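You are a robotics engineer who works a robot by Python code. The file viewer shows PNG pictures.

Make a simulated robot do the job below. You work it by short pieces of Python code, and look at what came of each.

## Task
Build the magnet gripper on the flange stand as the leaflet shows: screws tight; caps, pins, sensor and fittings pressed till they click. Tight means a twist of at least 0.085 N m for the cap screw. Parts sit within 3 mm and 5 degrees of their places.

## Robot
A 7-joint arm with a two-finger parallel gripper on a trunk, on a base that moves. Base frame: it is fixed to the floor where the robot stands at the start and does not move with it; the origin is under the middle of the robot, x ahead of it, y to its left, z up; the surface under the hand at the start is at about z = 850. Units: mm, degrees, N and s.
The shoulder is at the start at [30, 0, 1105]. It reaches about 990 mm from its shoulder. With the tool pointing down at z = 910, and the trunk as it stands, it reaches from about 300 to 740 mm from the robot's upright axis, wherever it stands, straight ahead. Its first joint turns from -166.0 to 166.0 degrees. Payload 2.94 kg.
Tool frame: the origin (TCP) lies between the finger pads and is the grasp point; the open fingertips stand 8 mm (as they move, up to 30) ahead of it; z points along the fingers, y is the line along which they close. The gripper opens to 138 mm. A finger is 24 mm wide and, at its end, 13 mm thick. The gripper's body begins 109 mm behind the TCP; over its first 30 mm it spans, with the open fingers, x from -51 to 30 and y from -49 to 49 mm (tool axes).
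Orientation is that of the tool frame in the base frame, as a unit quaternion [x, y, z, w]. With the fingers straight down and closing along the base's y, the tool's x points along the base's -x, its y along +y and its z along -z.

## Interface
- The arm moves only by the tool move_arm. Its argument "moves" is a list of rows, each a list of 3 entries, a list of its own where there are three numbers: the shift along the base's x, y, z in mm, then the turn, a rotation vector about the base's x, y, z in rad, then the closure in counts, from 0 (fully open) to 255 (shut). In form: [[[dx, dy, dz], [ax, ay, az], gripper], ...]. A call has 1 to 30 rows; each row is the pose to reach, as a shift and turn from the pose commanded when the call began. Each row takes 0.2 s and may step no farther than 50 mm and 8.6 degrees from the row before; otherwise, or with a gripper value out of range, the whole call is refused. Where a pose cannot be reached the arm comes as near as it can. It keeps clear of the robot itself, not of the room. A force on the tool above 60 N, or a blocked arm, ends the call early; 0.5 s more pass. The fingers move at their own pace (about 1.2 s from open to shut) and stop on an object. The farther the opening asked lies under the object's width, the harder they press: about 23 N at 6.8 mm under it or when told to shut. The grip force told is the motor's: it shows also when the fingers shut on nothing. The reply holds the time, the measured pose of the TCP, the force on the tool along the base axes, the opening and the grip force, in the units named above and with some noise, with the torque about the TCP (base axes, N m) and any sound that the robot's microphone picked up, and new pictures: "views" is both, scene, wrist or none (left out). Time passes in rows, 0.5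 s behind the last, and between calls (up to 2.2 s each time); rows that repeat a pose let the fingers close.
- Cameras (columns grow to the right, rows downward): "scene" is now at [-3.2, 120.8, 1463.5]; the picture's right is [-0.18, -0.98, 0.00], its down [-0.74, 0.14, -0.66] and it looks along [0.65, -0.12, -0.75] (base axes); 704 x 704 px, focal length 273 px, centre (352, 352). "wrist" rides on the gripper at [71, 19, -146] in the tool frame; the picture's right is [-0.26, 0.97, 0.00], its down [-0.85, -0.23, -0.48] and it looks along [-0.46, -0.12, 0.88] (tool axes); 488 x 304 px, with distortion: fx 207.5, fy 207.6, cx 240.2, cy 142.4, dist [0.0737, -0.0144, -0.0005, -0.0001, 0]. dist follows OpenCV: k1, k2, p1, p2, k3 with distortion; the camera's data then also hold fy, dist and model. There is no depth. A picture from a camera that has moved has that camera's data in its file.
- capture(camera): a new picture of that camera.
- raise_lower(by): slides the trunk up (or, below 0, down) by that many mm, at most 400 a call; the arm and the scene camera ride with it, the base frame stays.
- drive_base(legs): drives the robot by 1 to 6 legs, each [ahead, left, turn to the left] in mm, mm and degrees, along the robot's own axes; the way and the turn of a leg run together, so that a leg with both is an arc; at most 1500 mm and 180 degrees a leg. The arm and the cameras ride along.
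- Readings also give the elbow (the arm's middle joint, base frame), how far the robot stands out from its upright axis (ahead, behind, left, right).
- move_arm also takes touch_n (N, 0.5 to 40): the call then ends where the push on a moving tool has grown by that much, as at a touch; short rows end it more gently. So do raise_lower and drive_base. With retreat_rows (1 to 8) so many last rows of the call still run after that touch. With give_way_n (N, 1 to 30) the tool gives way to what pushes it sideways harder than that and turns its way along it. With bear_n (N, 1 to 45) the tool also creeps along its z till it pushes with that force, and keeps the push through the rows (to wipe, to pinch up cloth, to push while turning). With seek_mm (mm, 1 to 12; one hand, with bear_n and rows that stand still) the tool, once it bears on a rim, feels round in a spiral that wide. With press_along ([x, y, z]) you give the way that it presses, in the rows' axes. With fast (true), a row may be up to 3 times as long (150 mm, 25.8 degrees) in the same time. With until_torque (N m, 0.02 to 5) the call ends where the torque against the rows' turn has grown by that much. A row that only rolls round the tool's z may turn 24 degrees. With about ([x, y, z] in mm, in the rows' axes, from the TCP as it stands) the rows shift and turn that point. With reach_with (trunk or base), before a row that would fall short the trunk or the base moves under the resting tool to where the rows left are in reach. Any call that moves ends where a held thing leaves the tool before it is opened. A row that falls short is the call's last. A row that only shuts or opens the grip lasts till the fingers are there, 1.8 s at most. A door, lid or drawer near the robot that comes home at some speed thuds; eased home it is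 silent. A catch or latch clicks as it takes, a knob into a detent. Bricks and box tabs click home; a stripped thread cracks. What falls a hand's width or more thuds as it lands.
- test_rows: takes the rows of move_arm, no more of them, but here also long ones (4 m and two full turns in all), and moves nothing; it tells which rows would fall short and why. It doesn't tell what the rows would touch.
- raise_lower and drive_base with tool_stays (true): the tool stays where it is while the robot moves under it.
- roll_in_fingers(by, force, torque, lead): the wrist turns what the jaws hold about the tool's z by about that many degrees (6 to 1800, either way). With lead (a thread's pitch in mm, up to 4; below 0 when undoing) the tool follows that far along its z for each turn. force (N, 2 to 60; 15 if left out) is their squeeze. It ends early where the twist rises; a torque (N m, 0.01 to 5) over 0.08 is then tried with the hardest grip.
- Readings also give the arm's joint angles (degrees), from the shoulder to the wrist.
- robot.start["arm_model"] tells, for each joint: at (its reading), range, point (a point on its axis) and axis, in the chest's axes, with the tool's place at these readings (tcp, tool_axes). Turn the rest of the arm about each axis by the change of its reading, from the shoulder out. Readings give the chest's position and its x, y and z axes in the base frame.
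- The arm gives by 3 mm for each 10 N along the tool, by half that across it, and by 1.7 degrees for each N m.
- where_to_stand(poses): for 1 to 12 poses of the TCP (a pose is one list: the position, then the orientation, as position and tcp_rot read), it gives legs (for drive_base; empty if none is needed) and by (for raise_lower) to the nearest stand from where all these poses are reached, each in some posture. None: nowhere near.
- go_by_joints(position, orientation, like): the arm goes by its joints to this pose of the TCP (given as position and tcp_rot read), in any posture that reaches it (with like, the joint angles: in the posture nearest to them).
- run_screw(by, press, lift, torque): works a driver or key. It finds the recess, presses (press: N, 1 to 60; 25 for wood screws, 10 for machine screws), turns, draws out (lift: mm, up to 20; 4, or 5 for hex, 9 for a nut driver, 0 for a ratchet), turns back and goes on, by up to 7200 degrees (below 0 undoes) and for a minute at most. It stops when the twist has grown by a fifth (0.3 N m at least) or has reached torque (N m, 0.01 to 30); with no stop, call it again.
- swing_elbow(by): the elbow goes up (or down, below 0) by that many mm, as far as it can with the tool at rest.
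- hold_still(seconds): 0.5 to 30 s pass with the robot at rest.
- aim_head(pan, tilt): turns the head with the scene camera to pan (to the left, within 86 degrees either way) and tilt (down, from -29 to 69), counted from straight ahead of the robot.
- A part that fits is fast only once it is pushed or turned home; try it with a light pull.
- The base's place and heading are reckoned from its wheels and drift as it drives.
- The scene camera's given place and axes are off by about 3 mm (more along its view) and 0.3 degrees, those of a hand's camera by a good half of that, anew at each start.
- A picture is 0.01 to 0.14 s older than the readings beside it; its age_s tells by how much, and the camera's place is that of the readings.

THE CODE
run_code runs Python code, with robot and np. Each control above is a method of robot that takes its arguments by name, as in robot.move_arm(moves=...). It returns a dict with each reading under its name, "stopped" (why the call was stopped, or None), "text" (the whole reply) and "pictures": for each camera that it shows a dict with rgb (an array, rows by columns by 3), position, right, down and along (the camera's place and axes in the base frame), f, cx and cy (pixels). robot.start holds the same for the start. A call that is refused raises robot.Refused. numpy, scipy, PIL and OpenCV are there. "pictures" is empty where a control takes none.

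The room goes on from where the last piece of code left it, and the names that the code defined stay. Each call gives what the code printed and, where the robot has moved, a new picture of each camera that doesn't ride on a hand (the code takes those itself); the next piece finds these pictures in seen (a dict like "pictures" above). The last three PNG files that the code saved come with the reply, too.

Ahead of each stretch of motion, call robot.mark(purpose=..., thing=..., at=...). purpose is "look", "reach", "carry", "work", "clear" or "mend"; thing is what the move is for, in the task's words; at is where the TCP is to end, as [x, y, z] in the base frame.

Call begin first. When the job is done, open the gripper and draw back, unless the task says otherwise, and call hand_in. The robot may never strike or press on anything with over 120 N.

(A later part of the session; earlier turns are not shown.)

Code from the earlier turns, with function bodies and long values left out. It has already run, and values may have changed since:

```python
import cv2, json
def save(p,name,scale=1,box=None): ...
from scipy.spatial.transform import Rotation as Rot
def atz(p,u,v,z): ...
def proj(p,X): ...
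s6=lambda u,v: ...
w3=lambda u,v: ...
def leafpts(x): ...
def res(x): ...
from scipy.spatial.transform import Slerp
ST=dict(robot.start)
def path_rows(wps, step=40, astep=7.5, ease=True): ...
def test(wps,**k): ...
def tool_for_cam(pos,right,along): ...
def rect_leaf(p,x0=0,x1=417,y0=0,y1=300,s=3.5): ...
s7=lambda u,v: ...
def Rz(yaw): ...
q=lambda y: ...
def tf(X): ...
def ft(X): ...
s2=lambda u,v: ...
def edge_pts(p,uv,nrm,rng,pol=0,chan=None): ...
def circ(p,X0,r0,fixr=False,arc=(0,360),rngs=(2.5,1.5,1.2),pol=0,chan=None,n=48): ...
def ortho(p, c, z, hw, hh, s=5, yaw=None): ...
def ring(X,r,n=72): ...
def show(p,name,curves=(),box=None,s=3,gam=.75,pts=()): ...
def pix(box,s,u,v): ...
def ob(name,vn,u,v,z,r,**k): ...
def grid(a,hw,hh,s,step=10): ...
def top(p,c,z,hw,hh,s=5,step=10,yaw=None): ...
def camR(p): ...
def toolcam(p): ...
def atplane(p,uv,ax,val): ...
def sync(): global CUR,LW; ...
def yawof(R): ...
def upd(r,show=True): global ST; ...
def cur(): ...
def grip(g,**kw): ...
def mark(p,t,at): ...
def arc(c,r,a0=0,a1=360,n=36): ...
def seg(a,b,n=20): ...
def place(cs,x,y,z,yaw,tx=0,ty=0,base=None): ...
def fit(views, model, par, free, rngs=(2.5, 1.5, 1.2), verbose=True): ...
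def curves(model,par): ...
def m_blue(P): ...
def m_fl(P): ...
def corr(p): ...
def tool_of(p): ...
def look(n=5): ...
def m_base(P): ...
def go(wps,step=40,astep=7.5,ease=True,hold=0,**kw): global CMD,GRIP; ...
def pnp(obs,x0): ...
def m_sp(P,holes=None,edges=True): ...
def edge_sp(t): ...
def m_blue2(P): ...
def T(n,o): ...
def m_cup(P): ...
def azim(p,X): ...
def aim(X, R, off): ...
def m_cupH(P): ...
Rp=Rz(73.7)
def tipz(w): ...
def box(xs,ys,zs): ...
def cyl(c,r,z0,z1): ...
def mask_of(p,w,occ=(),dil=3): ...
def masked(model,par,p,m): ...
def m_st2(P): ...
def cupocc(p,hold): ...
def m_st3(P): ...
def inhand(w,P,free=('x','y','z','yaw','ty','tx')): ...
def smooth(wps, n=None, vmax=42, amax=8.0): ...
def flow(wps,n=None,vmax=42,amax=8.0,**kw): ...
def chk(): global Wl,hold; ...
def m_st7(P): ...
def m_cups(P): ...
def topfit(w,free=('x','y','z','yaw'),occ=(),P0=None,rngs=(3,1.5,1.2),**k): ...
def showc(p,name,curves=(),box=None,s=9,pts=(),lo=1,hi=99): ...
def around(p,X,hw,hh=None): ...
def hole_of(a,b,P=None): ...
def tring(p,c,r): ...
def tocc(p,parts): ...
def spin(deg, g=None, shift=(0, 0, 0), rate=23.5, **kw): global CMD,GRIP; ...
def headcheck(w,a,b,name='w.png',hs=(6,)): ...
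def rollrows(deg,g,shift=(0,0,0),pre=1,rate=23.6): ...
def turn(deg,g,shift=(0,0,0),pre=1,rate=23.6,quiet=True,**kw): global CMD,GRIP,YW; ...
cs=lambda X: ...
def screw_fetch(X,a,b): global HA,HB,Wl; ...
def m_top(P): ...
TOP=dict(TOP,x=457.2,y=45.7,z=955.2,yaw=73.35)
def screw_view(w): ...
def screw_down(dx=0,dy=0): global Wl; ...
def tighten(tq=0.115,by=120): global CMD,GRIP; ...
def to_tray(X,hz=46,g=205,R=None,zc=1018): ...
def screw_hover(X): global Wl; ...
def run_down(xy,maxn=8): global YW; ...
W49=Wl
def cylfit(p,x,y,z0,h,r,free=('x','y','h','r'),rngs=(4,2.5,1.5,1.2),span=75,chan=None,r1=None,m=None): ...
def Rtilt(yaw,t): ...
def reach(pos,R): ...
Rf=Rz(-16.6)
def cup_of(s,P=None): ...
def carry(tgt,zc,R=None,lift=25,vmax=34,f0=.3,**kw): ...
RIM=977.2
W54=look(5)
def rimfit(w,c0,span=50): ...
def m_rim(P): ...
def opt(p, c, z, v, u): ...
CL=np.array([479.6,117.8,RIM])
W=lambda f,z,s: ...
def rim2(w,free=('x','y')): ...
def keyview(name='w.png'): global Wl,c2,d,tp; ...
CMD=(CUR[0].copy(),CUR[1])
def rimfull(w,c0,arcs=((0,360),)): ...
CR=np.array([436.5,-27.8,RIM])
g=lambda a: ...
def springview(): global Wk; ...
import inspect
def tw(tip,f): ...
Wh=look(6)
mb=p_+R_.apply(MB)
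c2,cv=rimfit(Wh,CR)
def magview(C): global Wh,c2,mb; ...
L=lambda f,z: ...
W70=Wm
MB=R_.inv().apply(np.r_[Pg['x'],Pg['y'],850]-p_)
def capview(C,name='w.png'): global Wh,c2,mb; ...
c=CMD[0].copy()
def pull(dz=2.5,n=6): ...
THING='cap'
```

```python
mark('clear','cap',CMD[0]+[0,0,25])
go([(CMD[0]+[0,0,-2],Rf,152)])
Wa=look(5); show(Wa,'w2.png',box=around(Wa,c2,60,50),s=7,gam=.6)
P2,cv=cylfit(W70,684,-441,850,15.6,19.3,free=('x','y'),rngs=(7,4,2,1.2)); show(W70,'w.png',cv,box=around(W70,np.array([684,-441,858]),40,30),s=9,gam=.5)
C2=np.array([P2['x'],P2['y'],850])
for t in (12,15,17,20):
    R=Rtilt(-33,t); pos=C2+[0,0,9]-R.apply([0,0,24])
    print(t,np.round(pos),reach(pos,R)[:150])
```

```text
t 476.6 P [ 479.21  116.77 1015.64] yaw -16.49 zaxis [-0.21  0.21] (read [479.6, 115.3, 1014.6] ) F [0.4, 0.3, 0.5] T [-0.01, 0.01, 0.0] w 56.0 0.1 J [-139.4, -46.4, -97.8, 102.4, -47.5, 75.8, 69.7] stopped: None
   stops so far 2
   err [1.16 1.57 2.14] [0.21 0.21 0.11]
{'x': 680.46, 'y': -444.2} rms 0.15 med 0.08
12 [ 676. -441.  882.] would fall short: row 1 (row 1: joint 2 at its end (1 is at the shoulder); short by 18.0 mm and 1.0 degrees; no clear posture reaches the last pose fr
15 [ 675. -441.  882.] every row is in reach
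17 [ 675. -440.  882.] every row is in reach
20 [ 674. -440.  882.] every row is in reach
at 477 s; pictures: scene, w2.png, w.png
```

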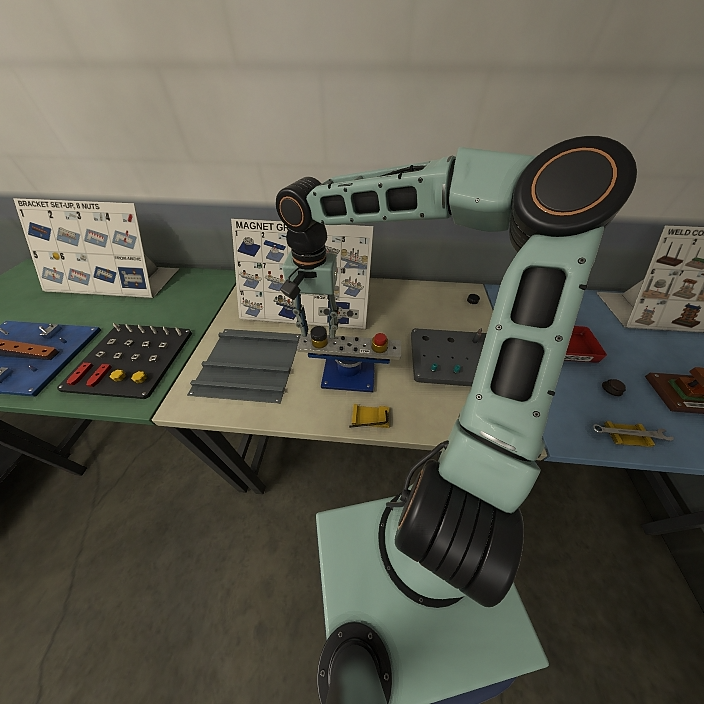

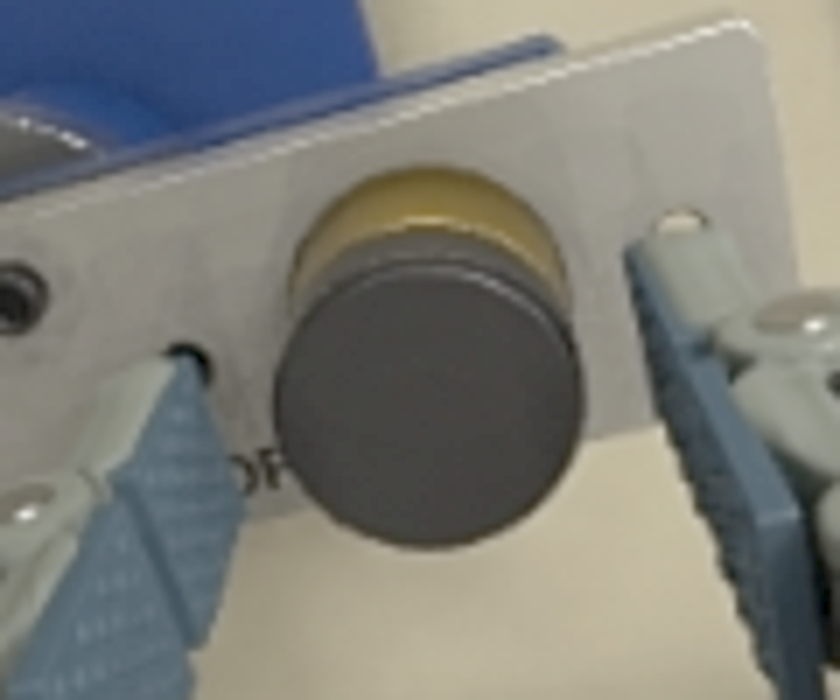

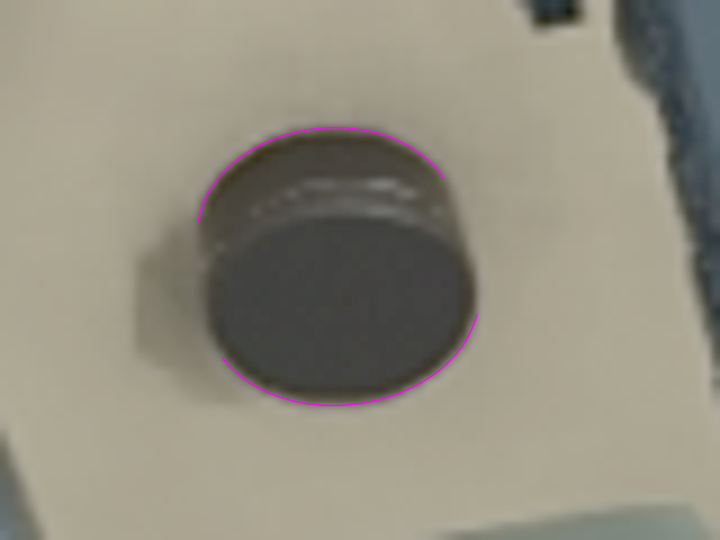

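```python
Rc=Rtilt(-33,18); G2=C2+[0,0,10.7]-Rc.apply([0,0,25]); hov=G2+[0,0,34]
c=CMD[0].copy(); sl=Slerp([0,1],Rot.concatenate([CMD[1],Rc]))
wps=[(c+[0,0,22],Rf,152),([486,85,1048],sl(.05),146),([535,-90,1042],sl(.35),146),([625,-340,1000],sl(.85),146),(hov+[-5,8,25],Rc,146),(hov,Rc,146)]
t=robot.test_rows(moves=path_rows(smooth(wps,vmax=46)+[(G2,Rc,146)],49.9,8.55,False))['text']; print(t,G2)
if t.startswith('every'):
    mark('reach','cap',G2); flow(wps,vmax=46)
    Wm=look(6); Pm,cv=cylfit(Wm,C2[0],C2[1],850,15.6,19.3,free=('x','y'),rngs=(6,3,1.5,1.2),m=mask_of(Wm,ST['width'],[])); show(Wm,'w.png',cv,box=around(Wm,C2+[0,0,13],60,50),s=8,gam=.5)
    p_,R_=tool_of(Wm); print(np.r_[Pm['x'],Pm['y'],860.7]-R_.apply([0,0,25])-p_)
```

```text
every row is in reach [ 673.98 -439.99  884.48]
t 480.4 P [ 673.29 -439.42  916.33] yaw -32.99 zaxis [14.85 -9.63] (read [672.9, -439.1, 916.5] ) F [0.0, -1.0, -0.7] T [-0.04, 0.01, 0.01] w 58.7 0.1 J [-129.7, -77.4, -112.7, 34.4, -68.8, 70.7, 15.0] stopped: None
   stops so far 2
   err [-0.69  0.58 -2.14] [0.01 0.01 0.01]
{'x': 682.85, 'y': -444.21} rms 0.15 med 0.07
[  3.08  -0.59 -31.86]
at 480 s; pictures: scene, w.png
```

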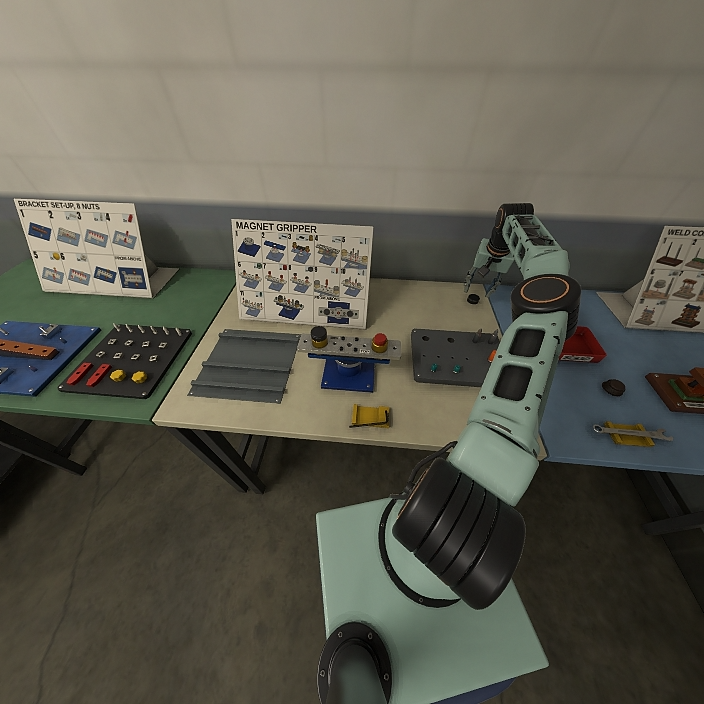

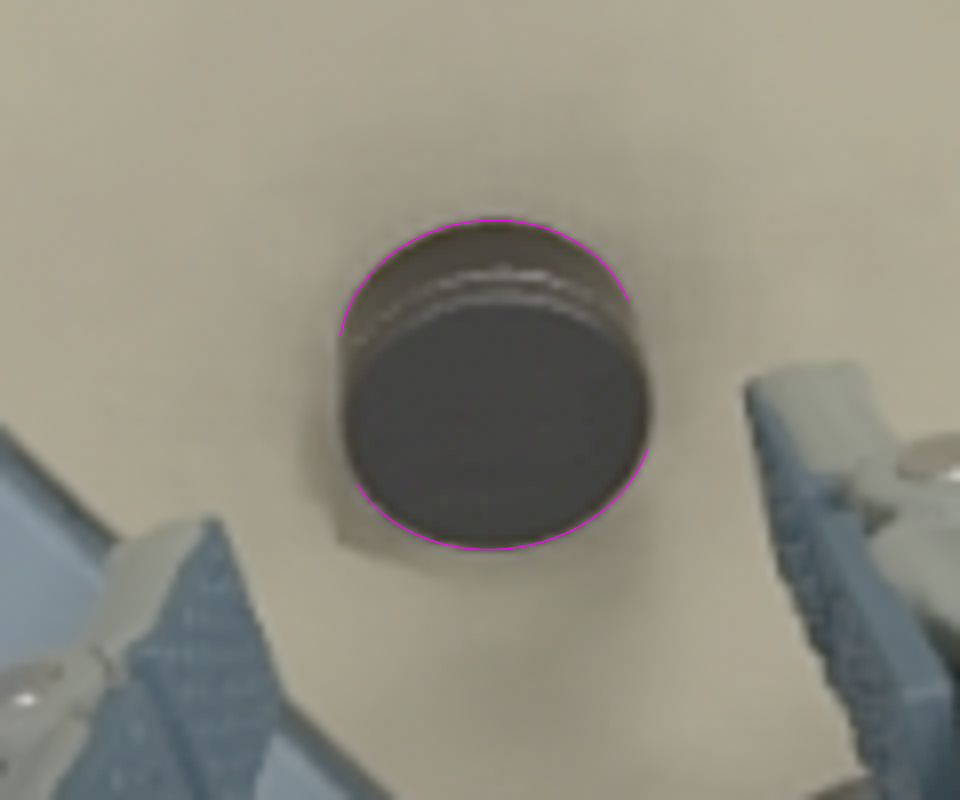

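```python
d=np.r_[Pm['x'],Pm['y'],860.7]-R_.apply([0,0,25])-p_
tgt=CMD[0]+d+[-.5,0,.3]
go([(tgt+[0,0,14],Rc,152),(tgt+[0,0,4],Rc,156),(tgt,Rc,158)],step=24,ease=False)
print(ST['force'])
if abs(ST['force'][2])<3: grip(255)
Wg=look(6); p_,R_=tool_of(Wg)
Pg,cv=cylfit(Wg,Pm['x'],Pm['y'],850,15.6,19.3,free=('x','y'),m=mask_of(Wg,ST['width'],[])); show(Wg,'w.png',cv+[ring((Pg['x'],Pg['y'],865.6),19.3)],box=around(Wg,C2+[0,0,13],60,50),s=7,gam=.5)
MB=R_.inv().apply(np.r_[Pg['x'],Pg['y'],850]-p_); print('in tool',MB)
```

```text
t 481.8 P [ 676.   -438.98  886.15] yaw -32.98 zaxis [14.89 -9.66] (read [675.6, -440.7, 885.9] ) F [-0.1, 0.7, -0.9] T [0.0, 0.02, -0.02] w 52.9 0.1 J [-130.1, -79.9, -113.4, 34.2, -69.6, 68.3, 15.2] stopped: None
   stops so far 2
   err [-0.56  1.61 -0.77] [-0.02 -0.04  0.03]
[-0.1, 0.7, -0.9]
t 482.8 P [ 676.   -439.1   886.27] yaw -32.97 zaxis [14.89 -9.67] (read [675.5, -440.9, 886.0] ) F [0.1, -0.6, -1.0] T [0.0, 0.01, 0.02] w 39.7 22.6 J [-130.1, -79.8, -113.4, 34.2, -69.6, 68.3, 15.2] stopped: None
   mean force [-0.14, 0.36, 0.17]
   stops so far 2
   err [-0.56  1.48 -0.65] [-0.04 -0.04  0.03]
{'x': 682.62, 'y': -443.1} rms 0.13 med 0.06
in tool [ 3.89  0.26 36.88]
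at 483 s; pictures: scene, w.png
```

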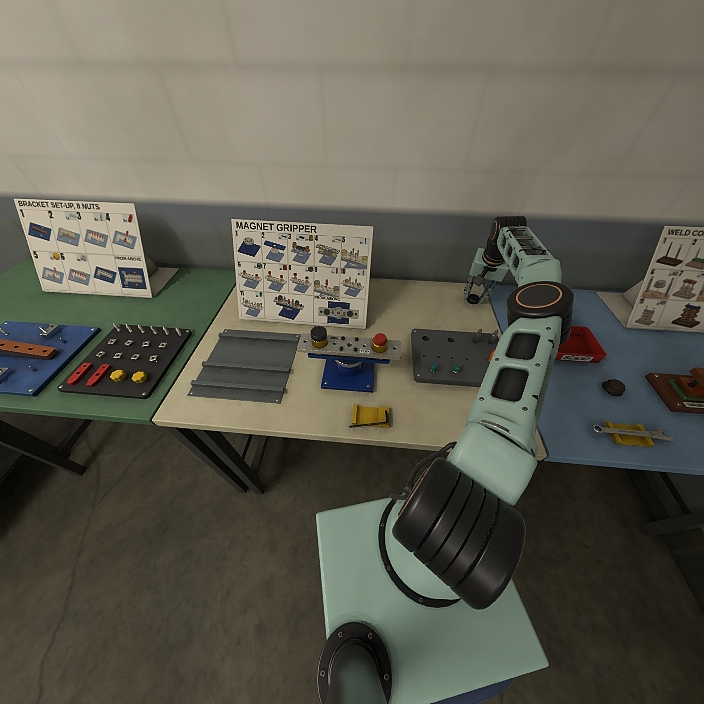

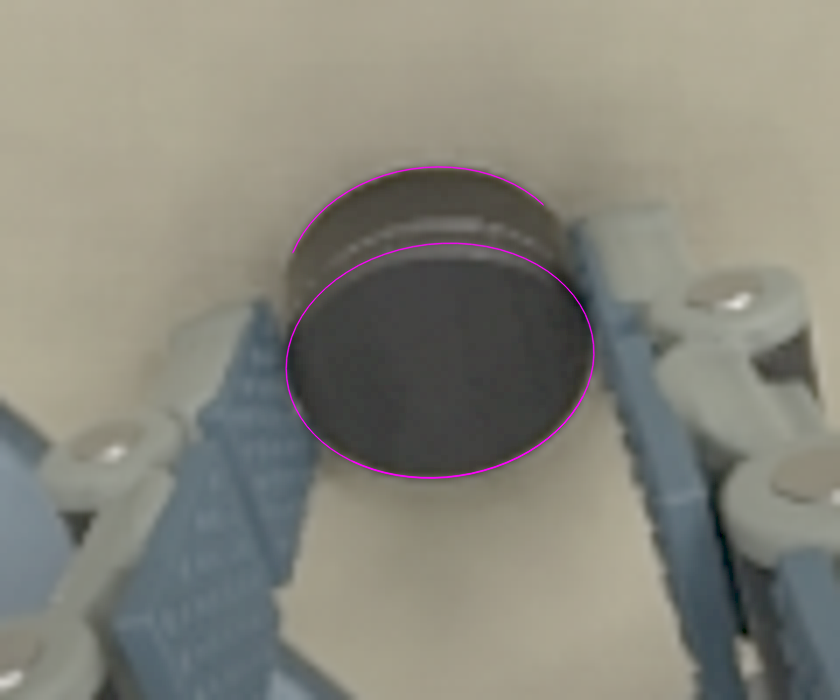

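```python
Rd=Rtilt(-16.6,18); tgt=np.r_[CR[:2],RIM+19]-Rd.apply(MB)+[-.3,-1.8,0]; c=CMD[0].copy()
wps=[(c+[0,0,28],Rc),([648,-395,980],Rtilt(-30,18)),([540,-215,1040],Rtilt(-22,18)),(tgt+[12,-22,14],Rd),(tgt,Rd)]
t=robot.test_rows(moves=path_rows(smooth(wps,vmax=42)+[(tgt-[0,0,22],Rd,255)],49.9,8.55,False))['text']; print(t)
if t.startswith('every'):
    mark('carry','cap',tgt-[0,0,19]); flow(wps,vmax=42); d=capview(CR); print(ST['elbow'])
```

```text
every row is in reach
t 486.5 P [ 429.37  -26.48 1032.72] yaw -16.73 zaxis [17.11 -4.95] (read [429.1, -27.5, 1033.4] ) F [0.2, 0.3, -0.2] T [-0.02, 0.01, 0.02] w 39.7 22.6 J [-94.3, -35.3, -75.1, 128.8, -55.1, 57.5, 64.3] stopped: None
   stops so far 2
   err [0.62 1.17 0.24] [ 0.14 -0.16 -0.07]
{'x': 436.54, 'y': -28.44} rms 0.12 med 0.07
cap-cup [ 0.37  0.1  19.26]
[79.5, -198.1, 1404.8]
at 486 s; pictures: scene, w.png
```

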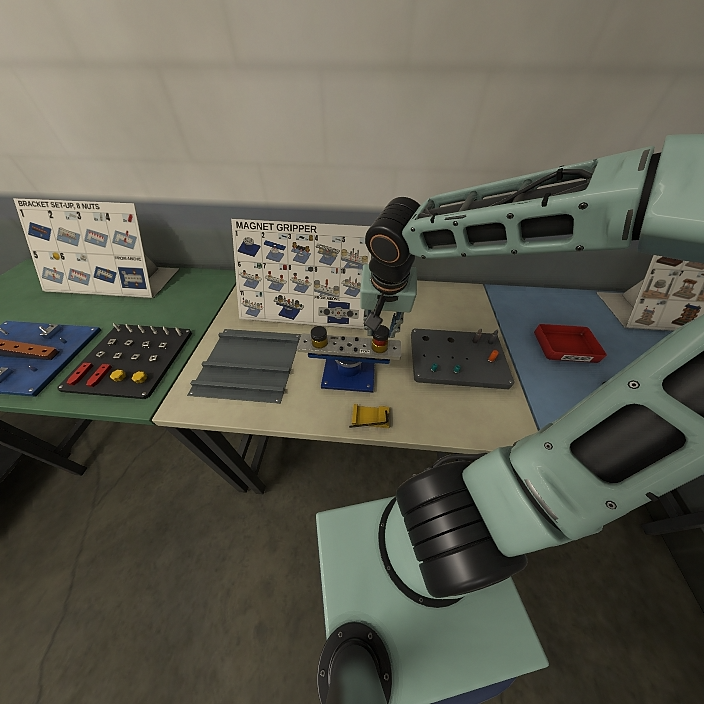

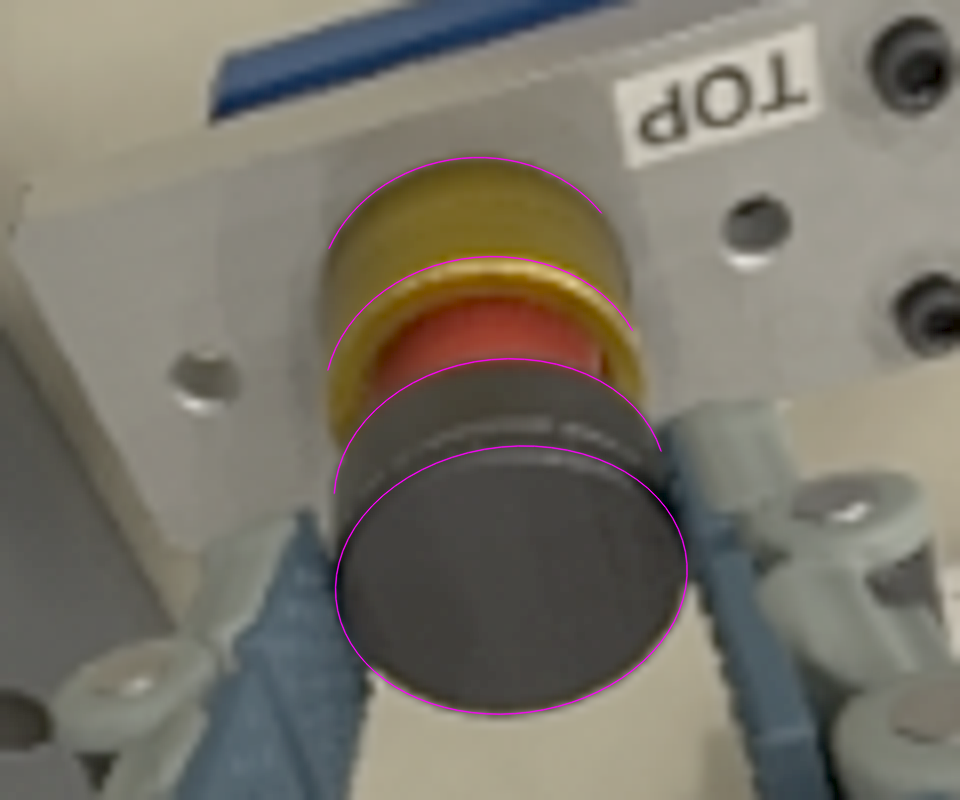

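```python
c=CMD[0].copy(); mark('work','cap',c-[0,0,19])
r=go([(c+[-.2,0,-z],) for z in (3,6,9,12,15,18,20.5,23,24.5)],ease=False,touch_n=6)
d=capview(CR)
```

```text
t 488.6 P [ 428.73  -28.48 1015.54] yaw -16.68 zaxis [17.   -5.08] (read [429.2, -27.3, 1015.9] ) F [-1.3, -0.8, -2.0] T [-0.03, 0.04, 0.0] w 39.7 22.2 J [-95.9, -34.2, -78.3, 130.5, -56.6, 54.3, 65.7] stopped: stopped in row 8: the force on the tool changed by as much as was asked; the commanded pose now lies on the row's line, as far along as the tool got
   heard snap
   stops so far 2
   stopped in row 8 the force on the tool changed by as much as was asked; the commanded pose now lies on the row's line, as far along as the tool got
   err [ 0.17 -0.83  0.  ] [-0.   -0.04 -0.08]
{'x': 436.68, 'y': -30.62} rms 0.13 med 0.07
cap-cup [-0.49  0.17  2.06]
at 489 s; pictures: scene, w.png
```

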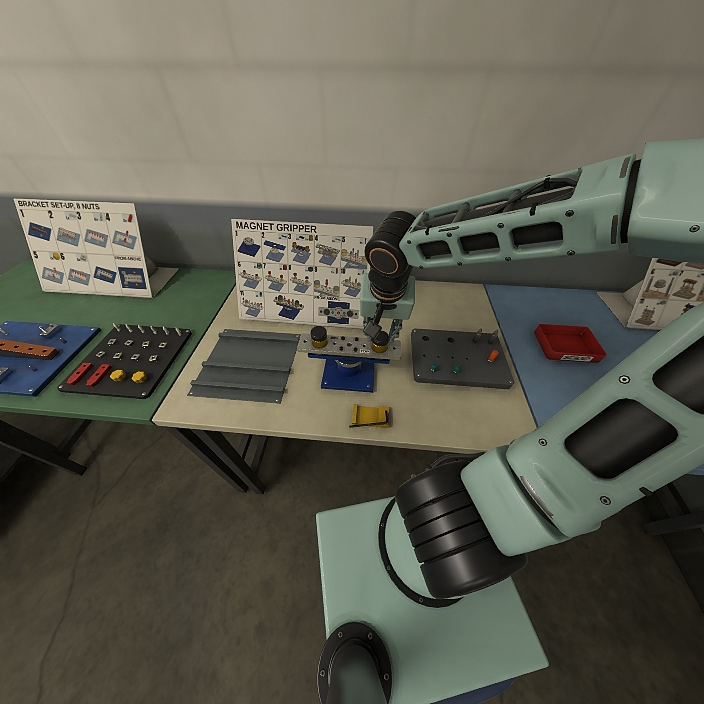

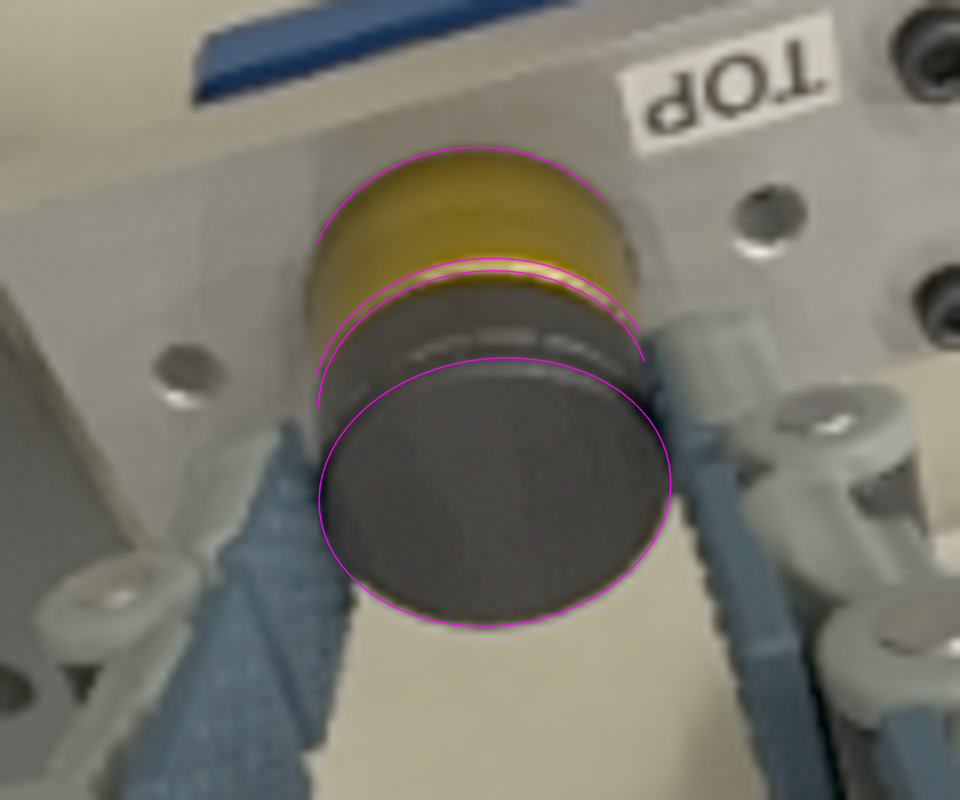

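```python
r=pull(2.5)
d=capview(CR,None)
SE=np.array([401,-347,870.]); PN=[np.array([478,-340,870.]),np.array([467,-383,870.])]; FT=[np.array([399,-176,870.]),np.array([383,-234,870.])]
pics={k:v for k,v in globals().items() if isinstance(v,dict) and 'rgb' in v and 'position' in v and k.startswith('W')}
def sheet(X,hw,s,name,n=8,cv=()):
    ims=[]
    for k,v in pics.items():
        uv=proj(v,X[None])[0]; H,Wd=v['rgb'].shape[:2]; dd=X-v['position']; dist=np.linalg.norm(dd)
        if 15<uv[0]<Wd-15 and 15<uv[1]<215 and dd@v['along']>.6*dist and dist<470:
            f=dist/300; h=int(hw/f); a=cv2.resize(show(v,None,cv,box=around(v,X,h,h),s=8,gam=.6),(s,s),interpolation=cv2.INTER_AREA)
            cv2.putText(a,'%s d%d el%d'%(k,dist,np.degrees(np.arcsin(-dd[2]/dist))),(4,16),0,.5,(255,255,0),1); ims.append((dist,a))
    ims=[a for _,a in sorted(ims,key=lambda t:t[0])][:n]
    while len(ims)%4: ims.append(ims[0]*0)
    save(np.vstack([np.hstack(ims[i:i+4]) for i in range(0,len(ims),4)]),name)
sheet(SE+[0,0,20],30,330,'w.png',12); sheet(PN[0]+[0,0,28],36,330,'w2.png',12); sheet(FT[0]+[0,0,10],22,330,'s.png',12)
```

```text
t 489.4 P [ 429.6   -26.25 1014.83] yaw -16.56 zaxis [16.91 -5.04] (read [429.3, -27.4, 1016.0] ) F [-1.0, 0.1, -9.6] T [0.0, 0.1, -0.01] w 39.7 23.1 J [-95.9, -34.3, -78.3, 130.3, -56.4, 54.5, 65.4] stopped: None
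   mean force [-0.33, 0.45, -9.17]
   stops so far 2
   err [ 1.05  1.4  -3.21] [0.01 0.07 0.03]
{'x': 437.14, 'y': -28.18} rms 0.10 med 0.05
cap-cup [-0.14 -0.01  1.34]
at 489 s; pictures: scene, w.png, w2.png, s.png
```

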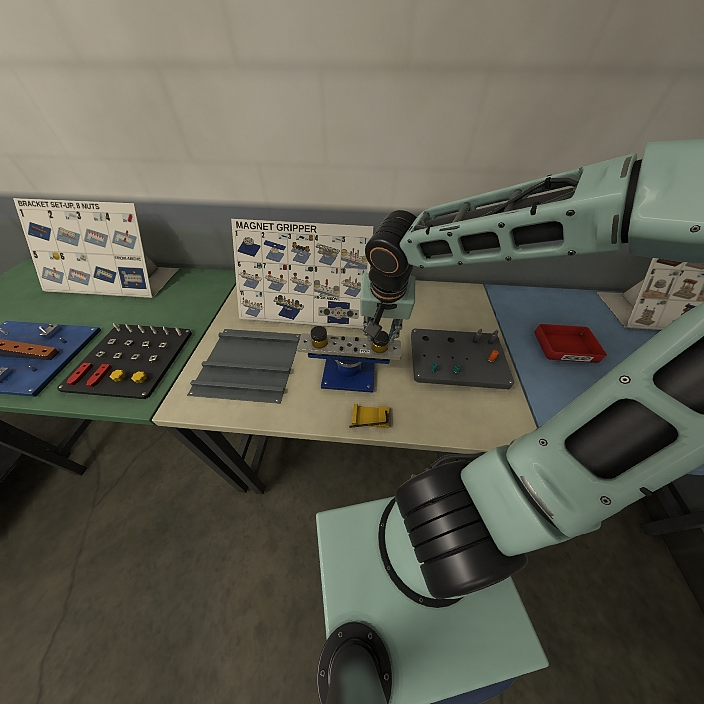

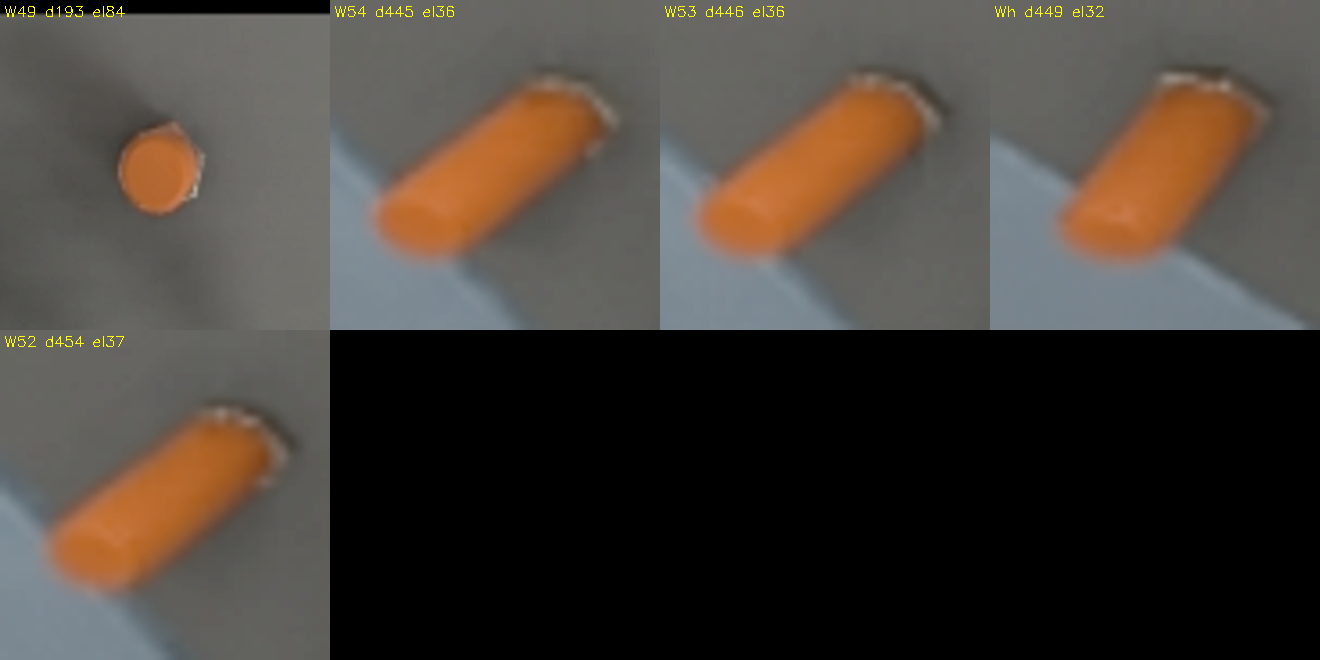

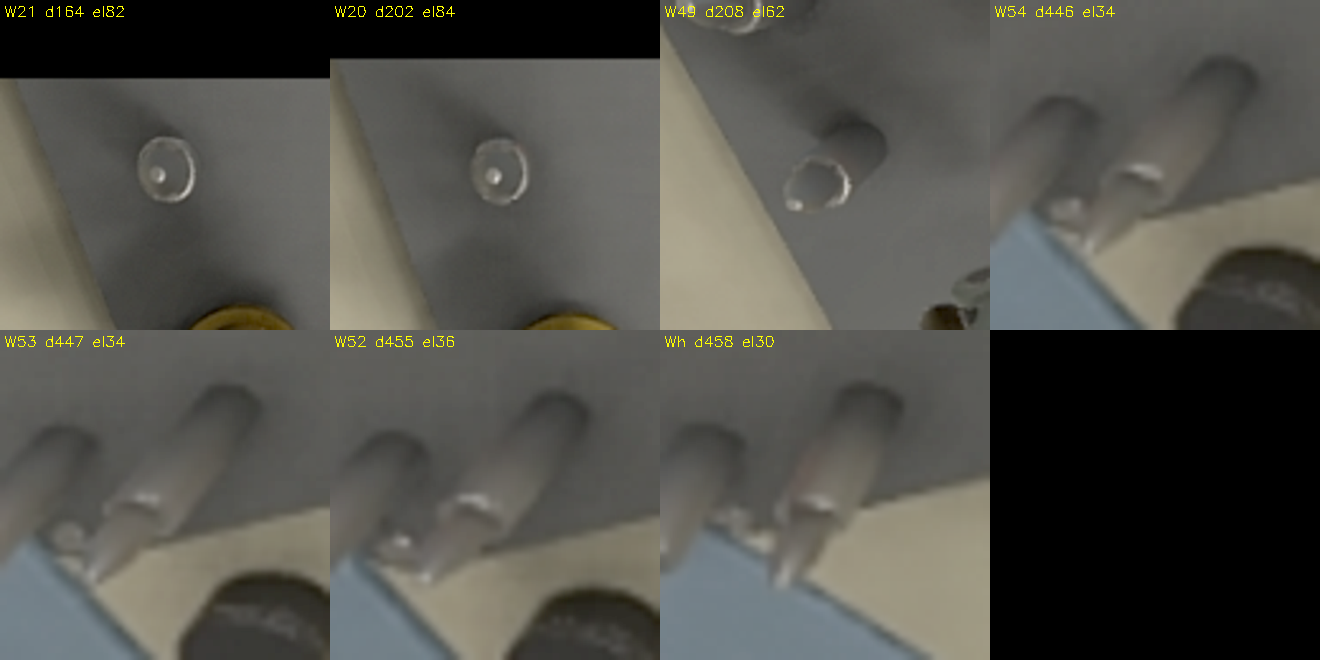

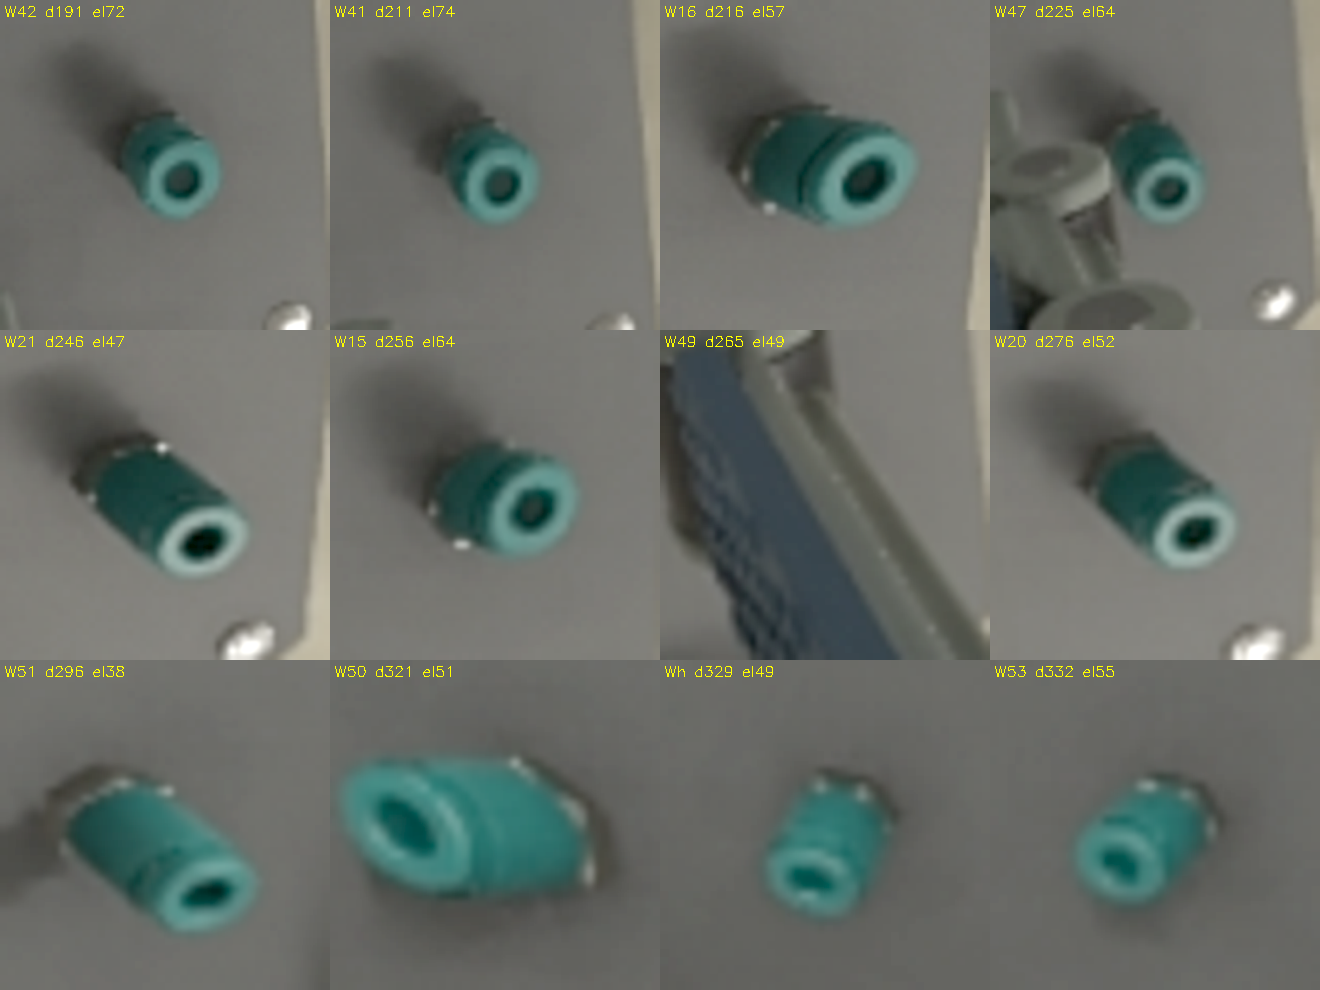

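```python
def topc(p,X,r,span=180,a0=0,rngs=(4,2.5,1.5,1.2),free=('x','y','r'),m=None):
    def mod(P): return place([arc((0,0,0),P['r'],a0-span,a0+span,40)],P['x'],P['y'],P['z'],0)
    P0=dict(x=X[0],y=X[1],z=X[2],r=r)
    if m is not None: mod=masked(mod,P0,p,m)
    P=fit(p,mod,P0,list(free),rngs=rngs); return np.array([P['x'],P['y'],P['z']]),P['r'],curves(mod,P)
X,r_,cv=topc(W49,[401,-347,914],7.8)
ims=[show(v,None,[ring(np.r_[X[:2],z],r_) for z in (874,914)],box=around(v,np.r_[X[:2],892],24,24),s=9) for v in (W49,W54,Wh)]
ims2=[show(v,None,[ring(np.r_[PN[0][:2],z],rr) for z,rr in ((870,8),(912,8),(932,1))],box=around(v,np.r_[PN[0][:2],900],24,24),s=9,gam=.9) for v in (W49,W54,Wh)]
save(np.vstack([np.hstack(ims),np.hstack(ims2)]),'w.png')
```

```text
{'x': 400.28, 'y': -346.99, 'r': 7.77} rms 0.56 med 0.47
at 489 s; pictures: w.png
```

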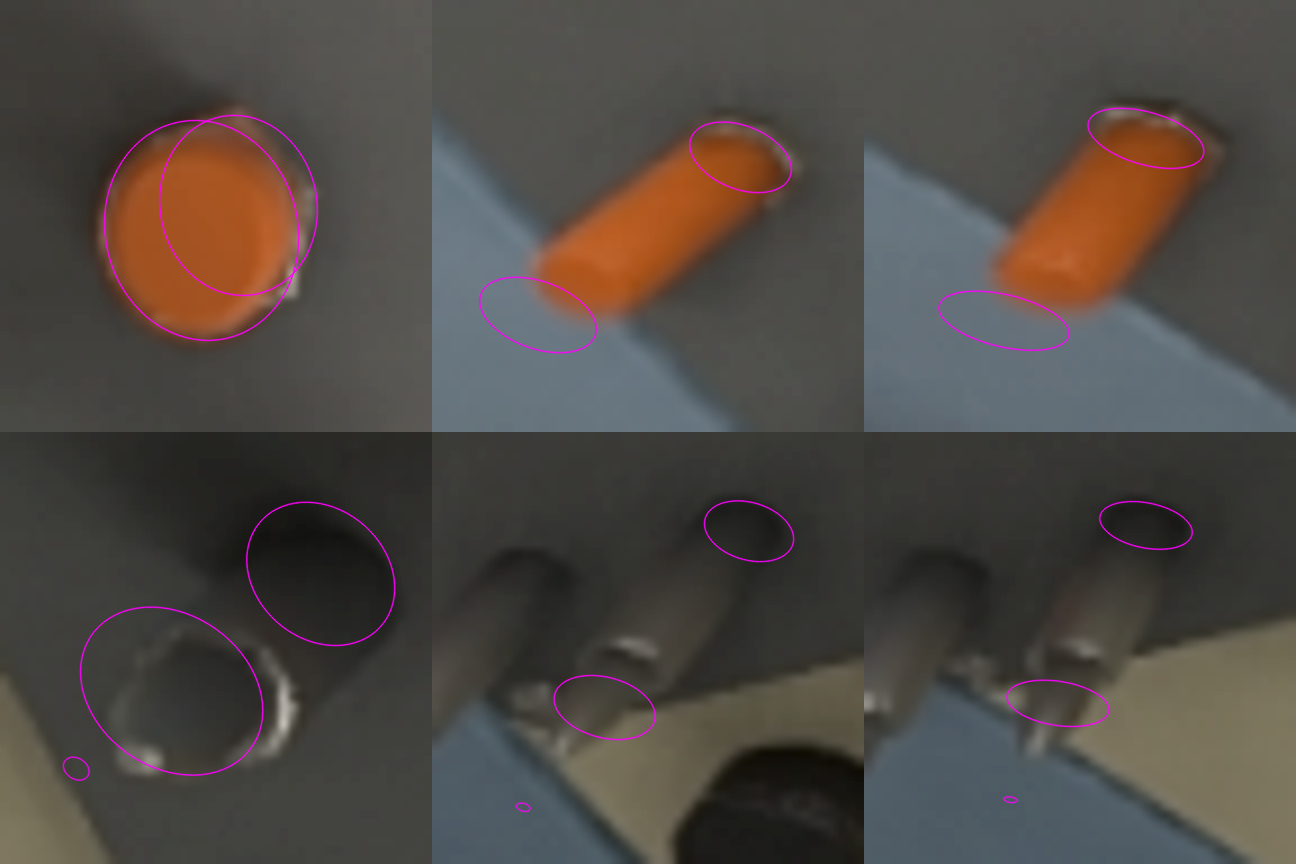

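```python
def tri3(X,uvs,vs=(W49,W54,Wh)):
    A=np.zeros((3,3)); b=np.zeros(3); rs=[]
    for v,uv in zip(vs,uvs):
        u=pix(around(v,X,24,24),9,*uv); o=v['position']; q=atz(v,*u,800); dd=(q-o)/np.linalg.norm(q-o); M=(np.eye(3)-np.outer(dd,dd))/np.linalg.norm(X-o)**2; A+=M; b+=M@o
    return np.linalg.solve(A,b)
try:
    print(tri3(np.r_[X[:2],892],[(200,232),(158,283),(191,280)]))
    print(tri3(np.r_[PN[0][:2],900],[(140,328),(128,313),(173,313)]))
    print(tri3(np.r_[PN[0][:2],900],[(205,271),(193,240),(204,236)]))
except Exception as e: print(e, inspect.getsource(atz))
```

```text
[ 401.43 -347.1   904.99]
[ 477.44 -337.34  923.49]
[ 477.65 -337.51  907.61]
at 489 s; pictures: none, as the robot has not moved
```

```python
mark('clear','cap',CMD[0]+[0,0,25])
go([(CMD[0]+[0,0,-2.5],Rd,154)])
Wa=look(5); show(Wa,'w2.png',s=2)
SE=np.array([401.4,-347.1,905.]); SZ=885+30.8; hov=np.r_[SE[:2]+[0,-1.5],SZ+31]
c=CMD[0].copy(); sl=Slerp([0,1],Rot.concatenate([CMD[1],Rp]))
wps=[(c+[0,0,22],Rd,154),([428,-65,1048],sl(.15),170),([415,-200,1035],sl(.6),192),(hov+[1,14,32],sl(.97),192),(hov,Rp,192)]
t=robot.test_rows(moves=path_rows(smooth(wps)+[(np.r_[SE[:2],SZ],Rp,192)],49.9,8.55,False))['text']; print(t)
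def sensview(X,r=8.1,name='w.png',hw=45):
    global Wm
    Wm=look(6); p_,R_=tool_of(Wm); a=azim(Wm,X)
    Y,r_,cv=topc(Wm,X,r,span=110,a0=a,m=mask_of(Wm,ST['width'],[],dil=1)); show(Wm,name,cv,box=around(Wm,X,hw,40),s=10,gam=.7); print('rel. tool (world)',Y-p_,'in tool',R_.inv().apply(Y-p_)); return Y,Y-p_,R_.inv().apply(Y-p_)
if t.startswith('every'):
    mark('reach','sensor',np.r_[SE[:2],SZ]); flow(wps); Y,d,_=sensview(SE)
```

```text
t 490.2 P [ 428.99  -25.46 1017.12] yaw -16.66 zaxis [16.93 -5.  ] (read [428.8, -27.4, 1016.2] ) F [0.0, -0.4, 0.3] T [-0.03, 0.0, 0.02] w 54.9 0.2 J [-95.9, -34.2, -78.3, 130.3, -56.3, 54.5, 65.4] stopped: None
   stops so far 2
   err [0.44 2.19 1.59] [ 0.07  0.04 -0.04]
every row is in reach
t 493.7 P [ 400.82 -344.95  948.83] yaw 73.63 zaxis [0.07 0.25] (read [401.4, -346.2, 946.7] ) F [0.3, -0.6, 0.6] T [0.01, 0.0, -0.01] w 34.0 0.2 J [-87.6, -68.7, -92.1, 97.0, -68.9, 85.5, -70.2] stopped: None
   stops so far 2
   err [-0.58  3.65  2.03] [ 0.25 -0.07 -0.07]
{'x': 401.58, 'y': -347.57, 'r': 7.33} rms 0.39 med 0.17
rel. tool (world) [  0.76  -2.62 -43.83] in tool [ 2.5  -1.47 43.82]
at 494 s; pictures: scene, w2.png, w.png
```

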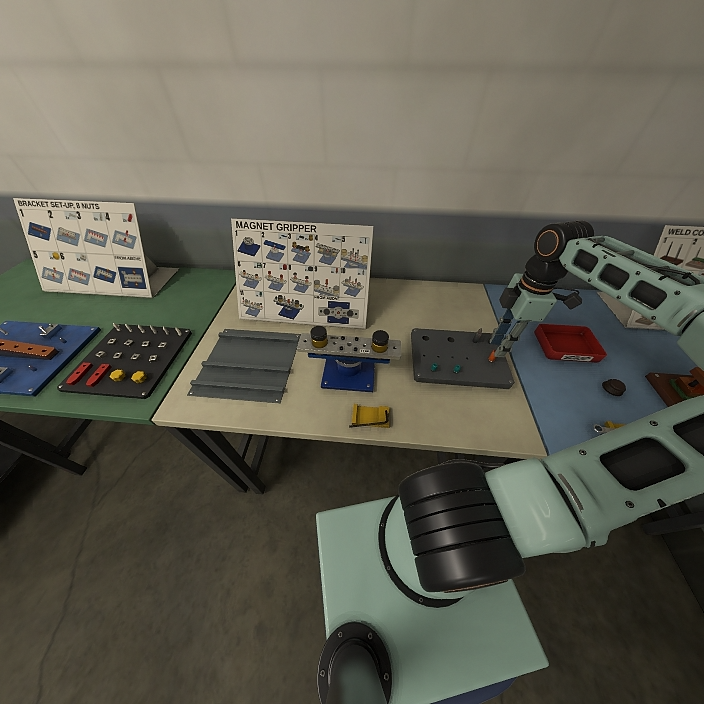

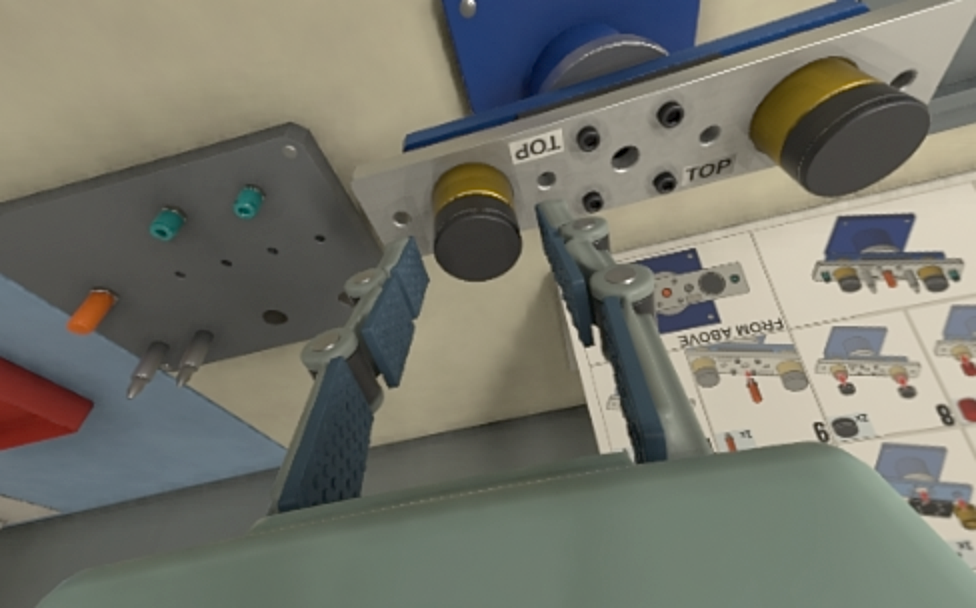

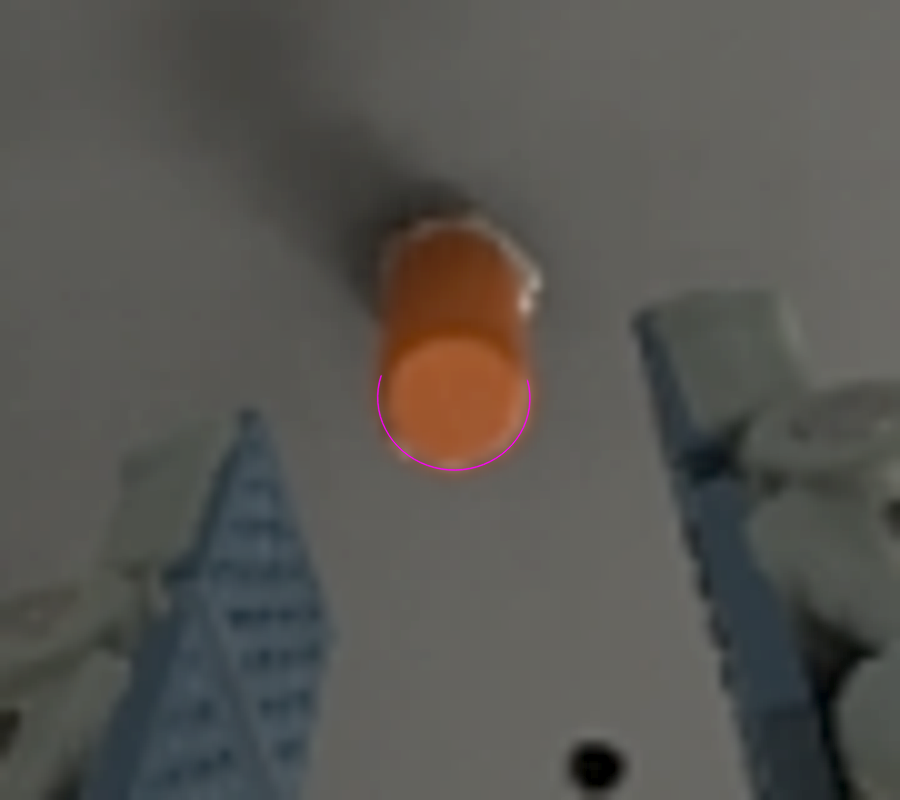

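```python
W71=Wm
tgt=np.r_[CMD[0][:2]+d[:2]*[1,.85],SZ]
go([(tgt+[0,0,16],Rp,198),(tgt+[0,0,4],Rp,204),(tgt,Rp,206)],step=24,ease=False)
Y,d,T_=sensview(Y,name='w2.png')
if abs(T_[1])<1.6 and abs(T_[0])<3.5:
    grip(255); Y,d,T_=sensview(Y)
```

```text
t 495.2 P [ 403.79 -348.18  916.74] yaw 73.50 zaxis [-0.07  0.08] (read [402.4, -349.4, 916.4] ) F [0.9, -0.5, 0.6] T [0.0, 0.0, 0.01] w 25.9 0.0 J [-88.3, -69.6, -96.2, 97.9, -70.3, 81.5, -69.9] stopped: None
   stops so far 2
   err [1.63 2.65 0.94] [ 0.08  0.07 -0.2 ]
{'x': 402.57, 'y': -348.88, 'r': 7.72} rms 0.21 med 0.10
rel. tool (world) [ -1.22  -0.71 -11.74] in tool [ 1.04  0.95 11.74]
t 496.0 P [ 403.8  -348.18  916.64] yaw 73.50 zaxis [-0.07  0.08] (read [402.4, -349.5, 916.3] ) F [-0.2, -0.2, 0.1] T [0.01, 0.0, -0.01] w 15.3 23.1 J [-88.3, -69.6, -96.2, 97.9, -70.3, 81.5, -69.9] stopped: None
   mean force [0.12, -0.17, -0.12]
   stops so far 2
   err [1.64 2.64 0.84] [ 0.08  0.07 -0.2 ]
{'x': 412.26, 'y': -338.49, 'r': -5.98} rms 0.35 med 0.07
rel. tool (world) [  8.46   9.69 -11.64] in tool [-11.68  -5.37  11.64]
at 496 s; pictures: scene, w2.png, w.png
```

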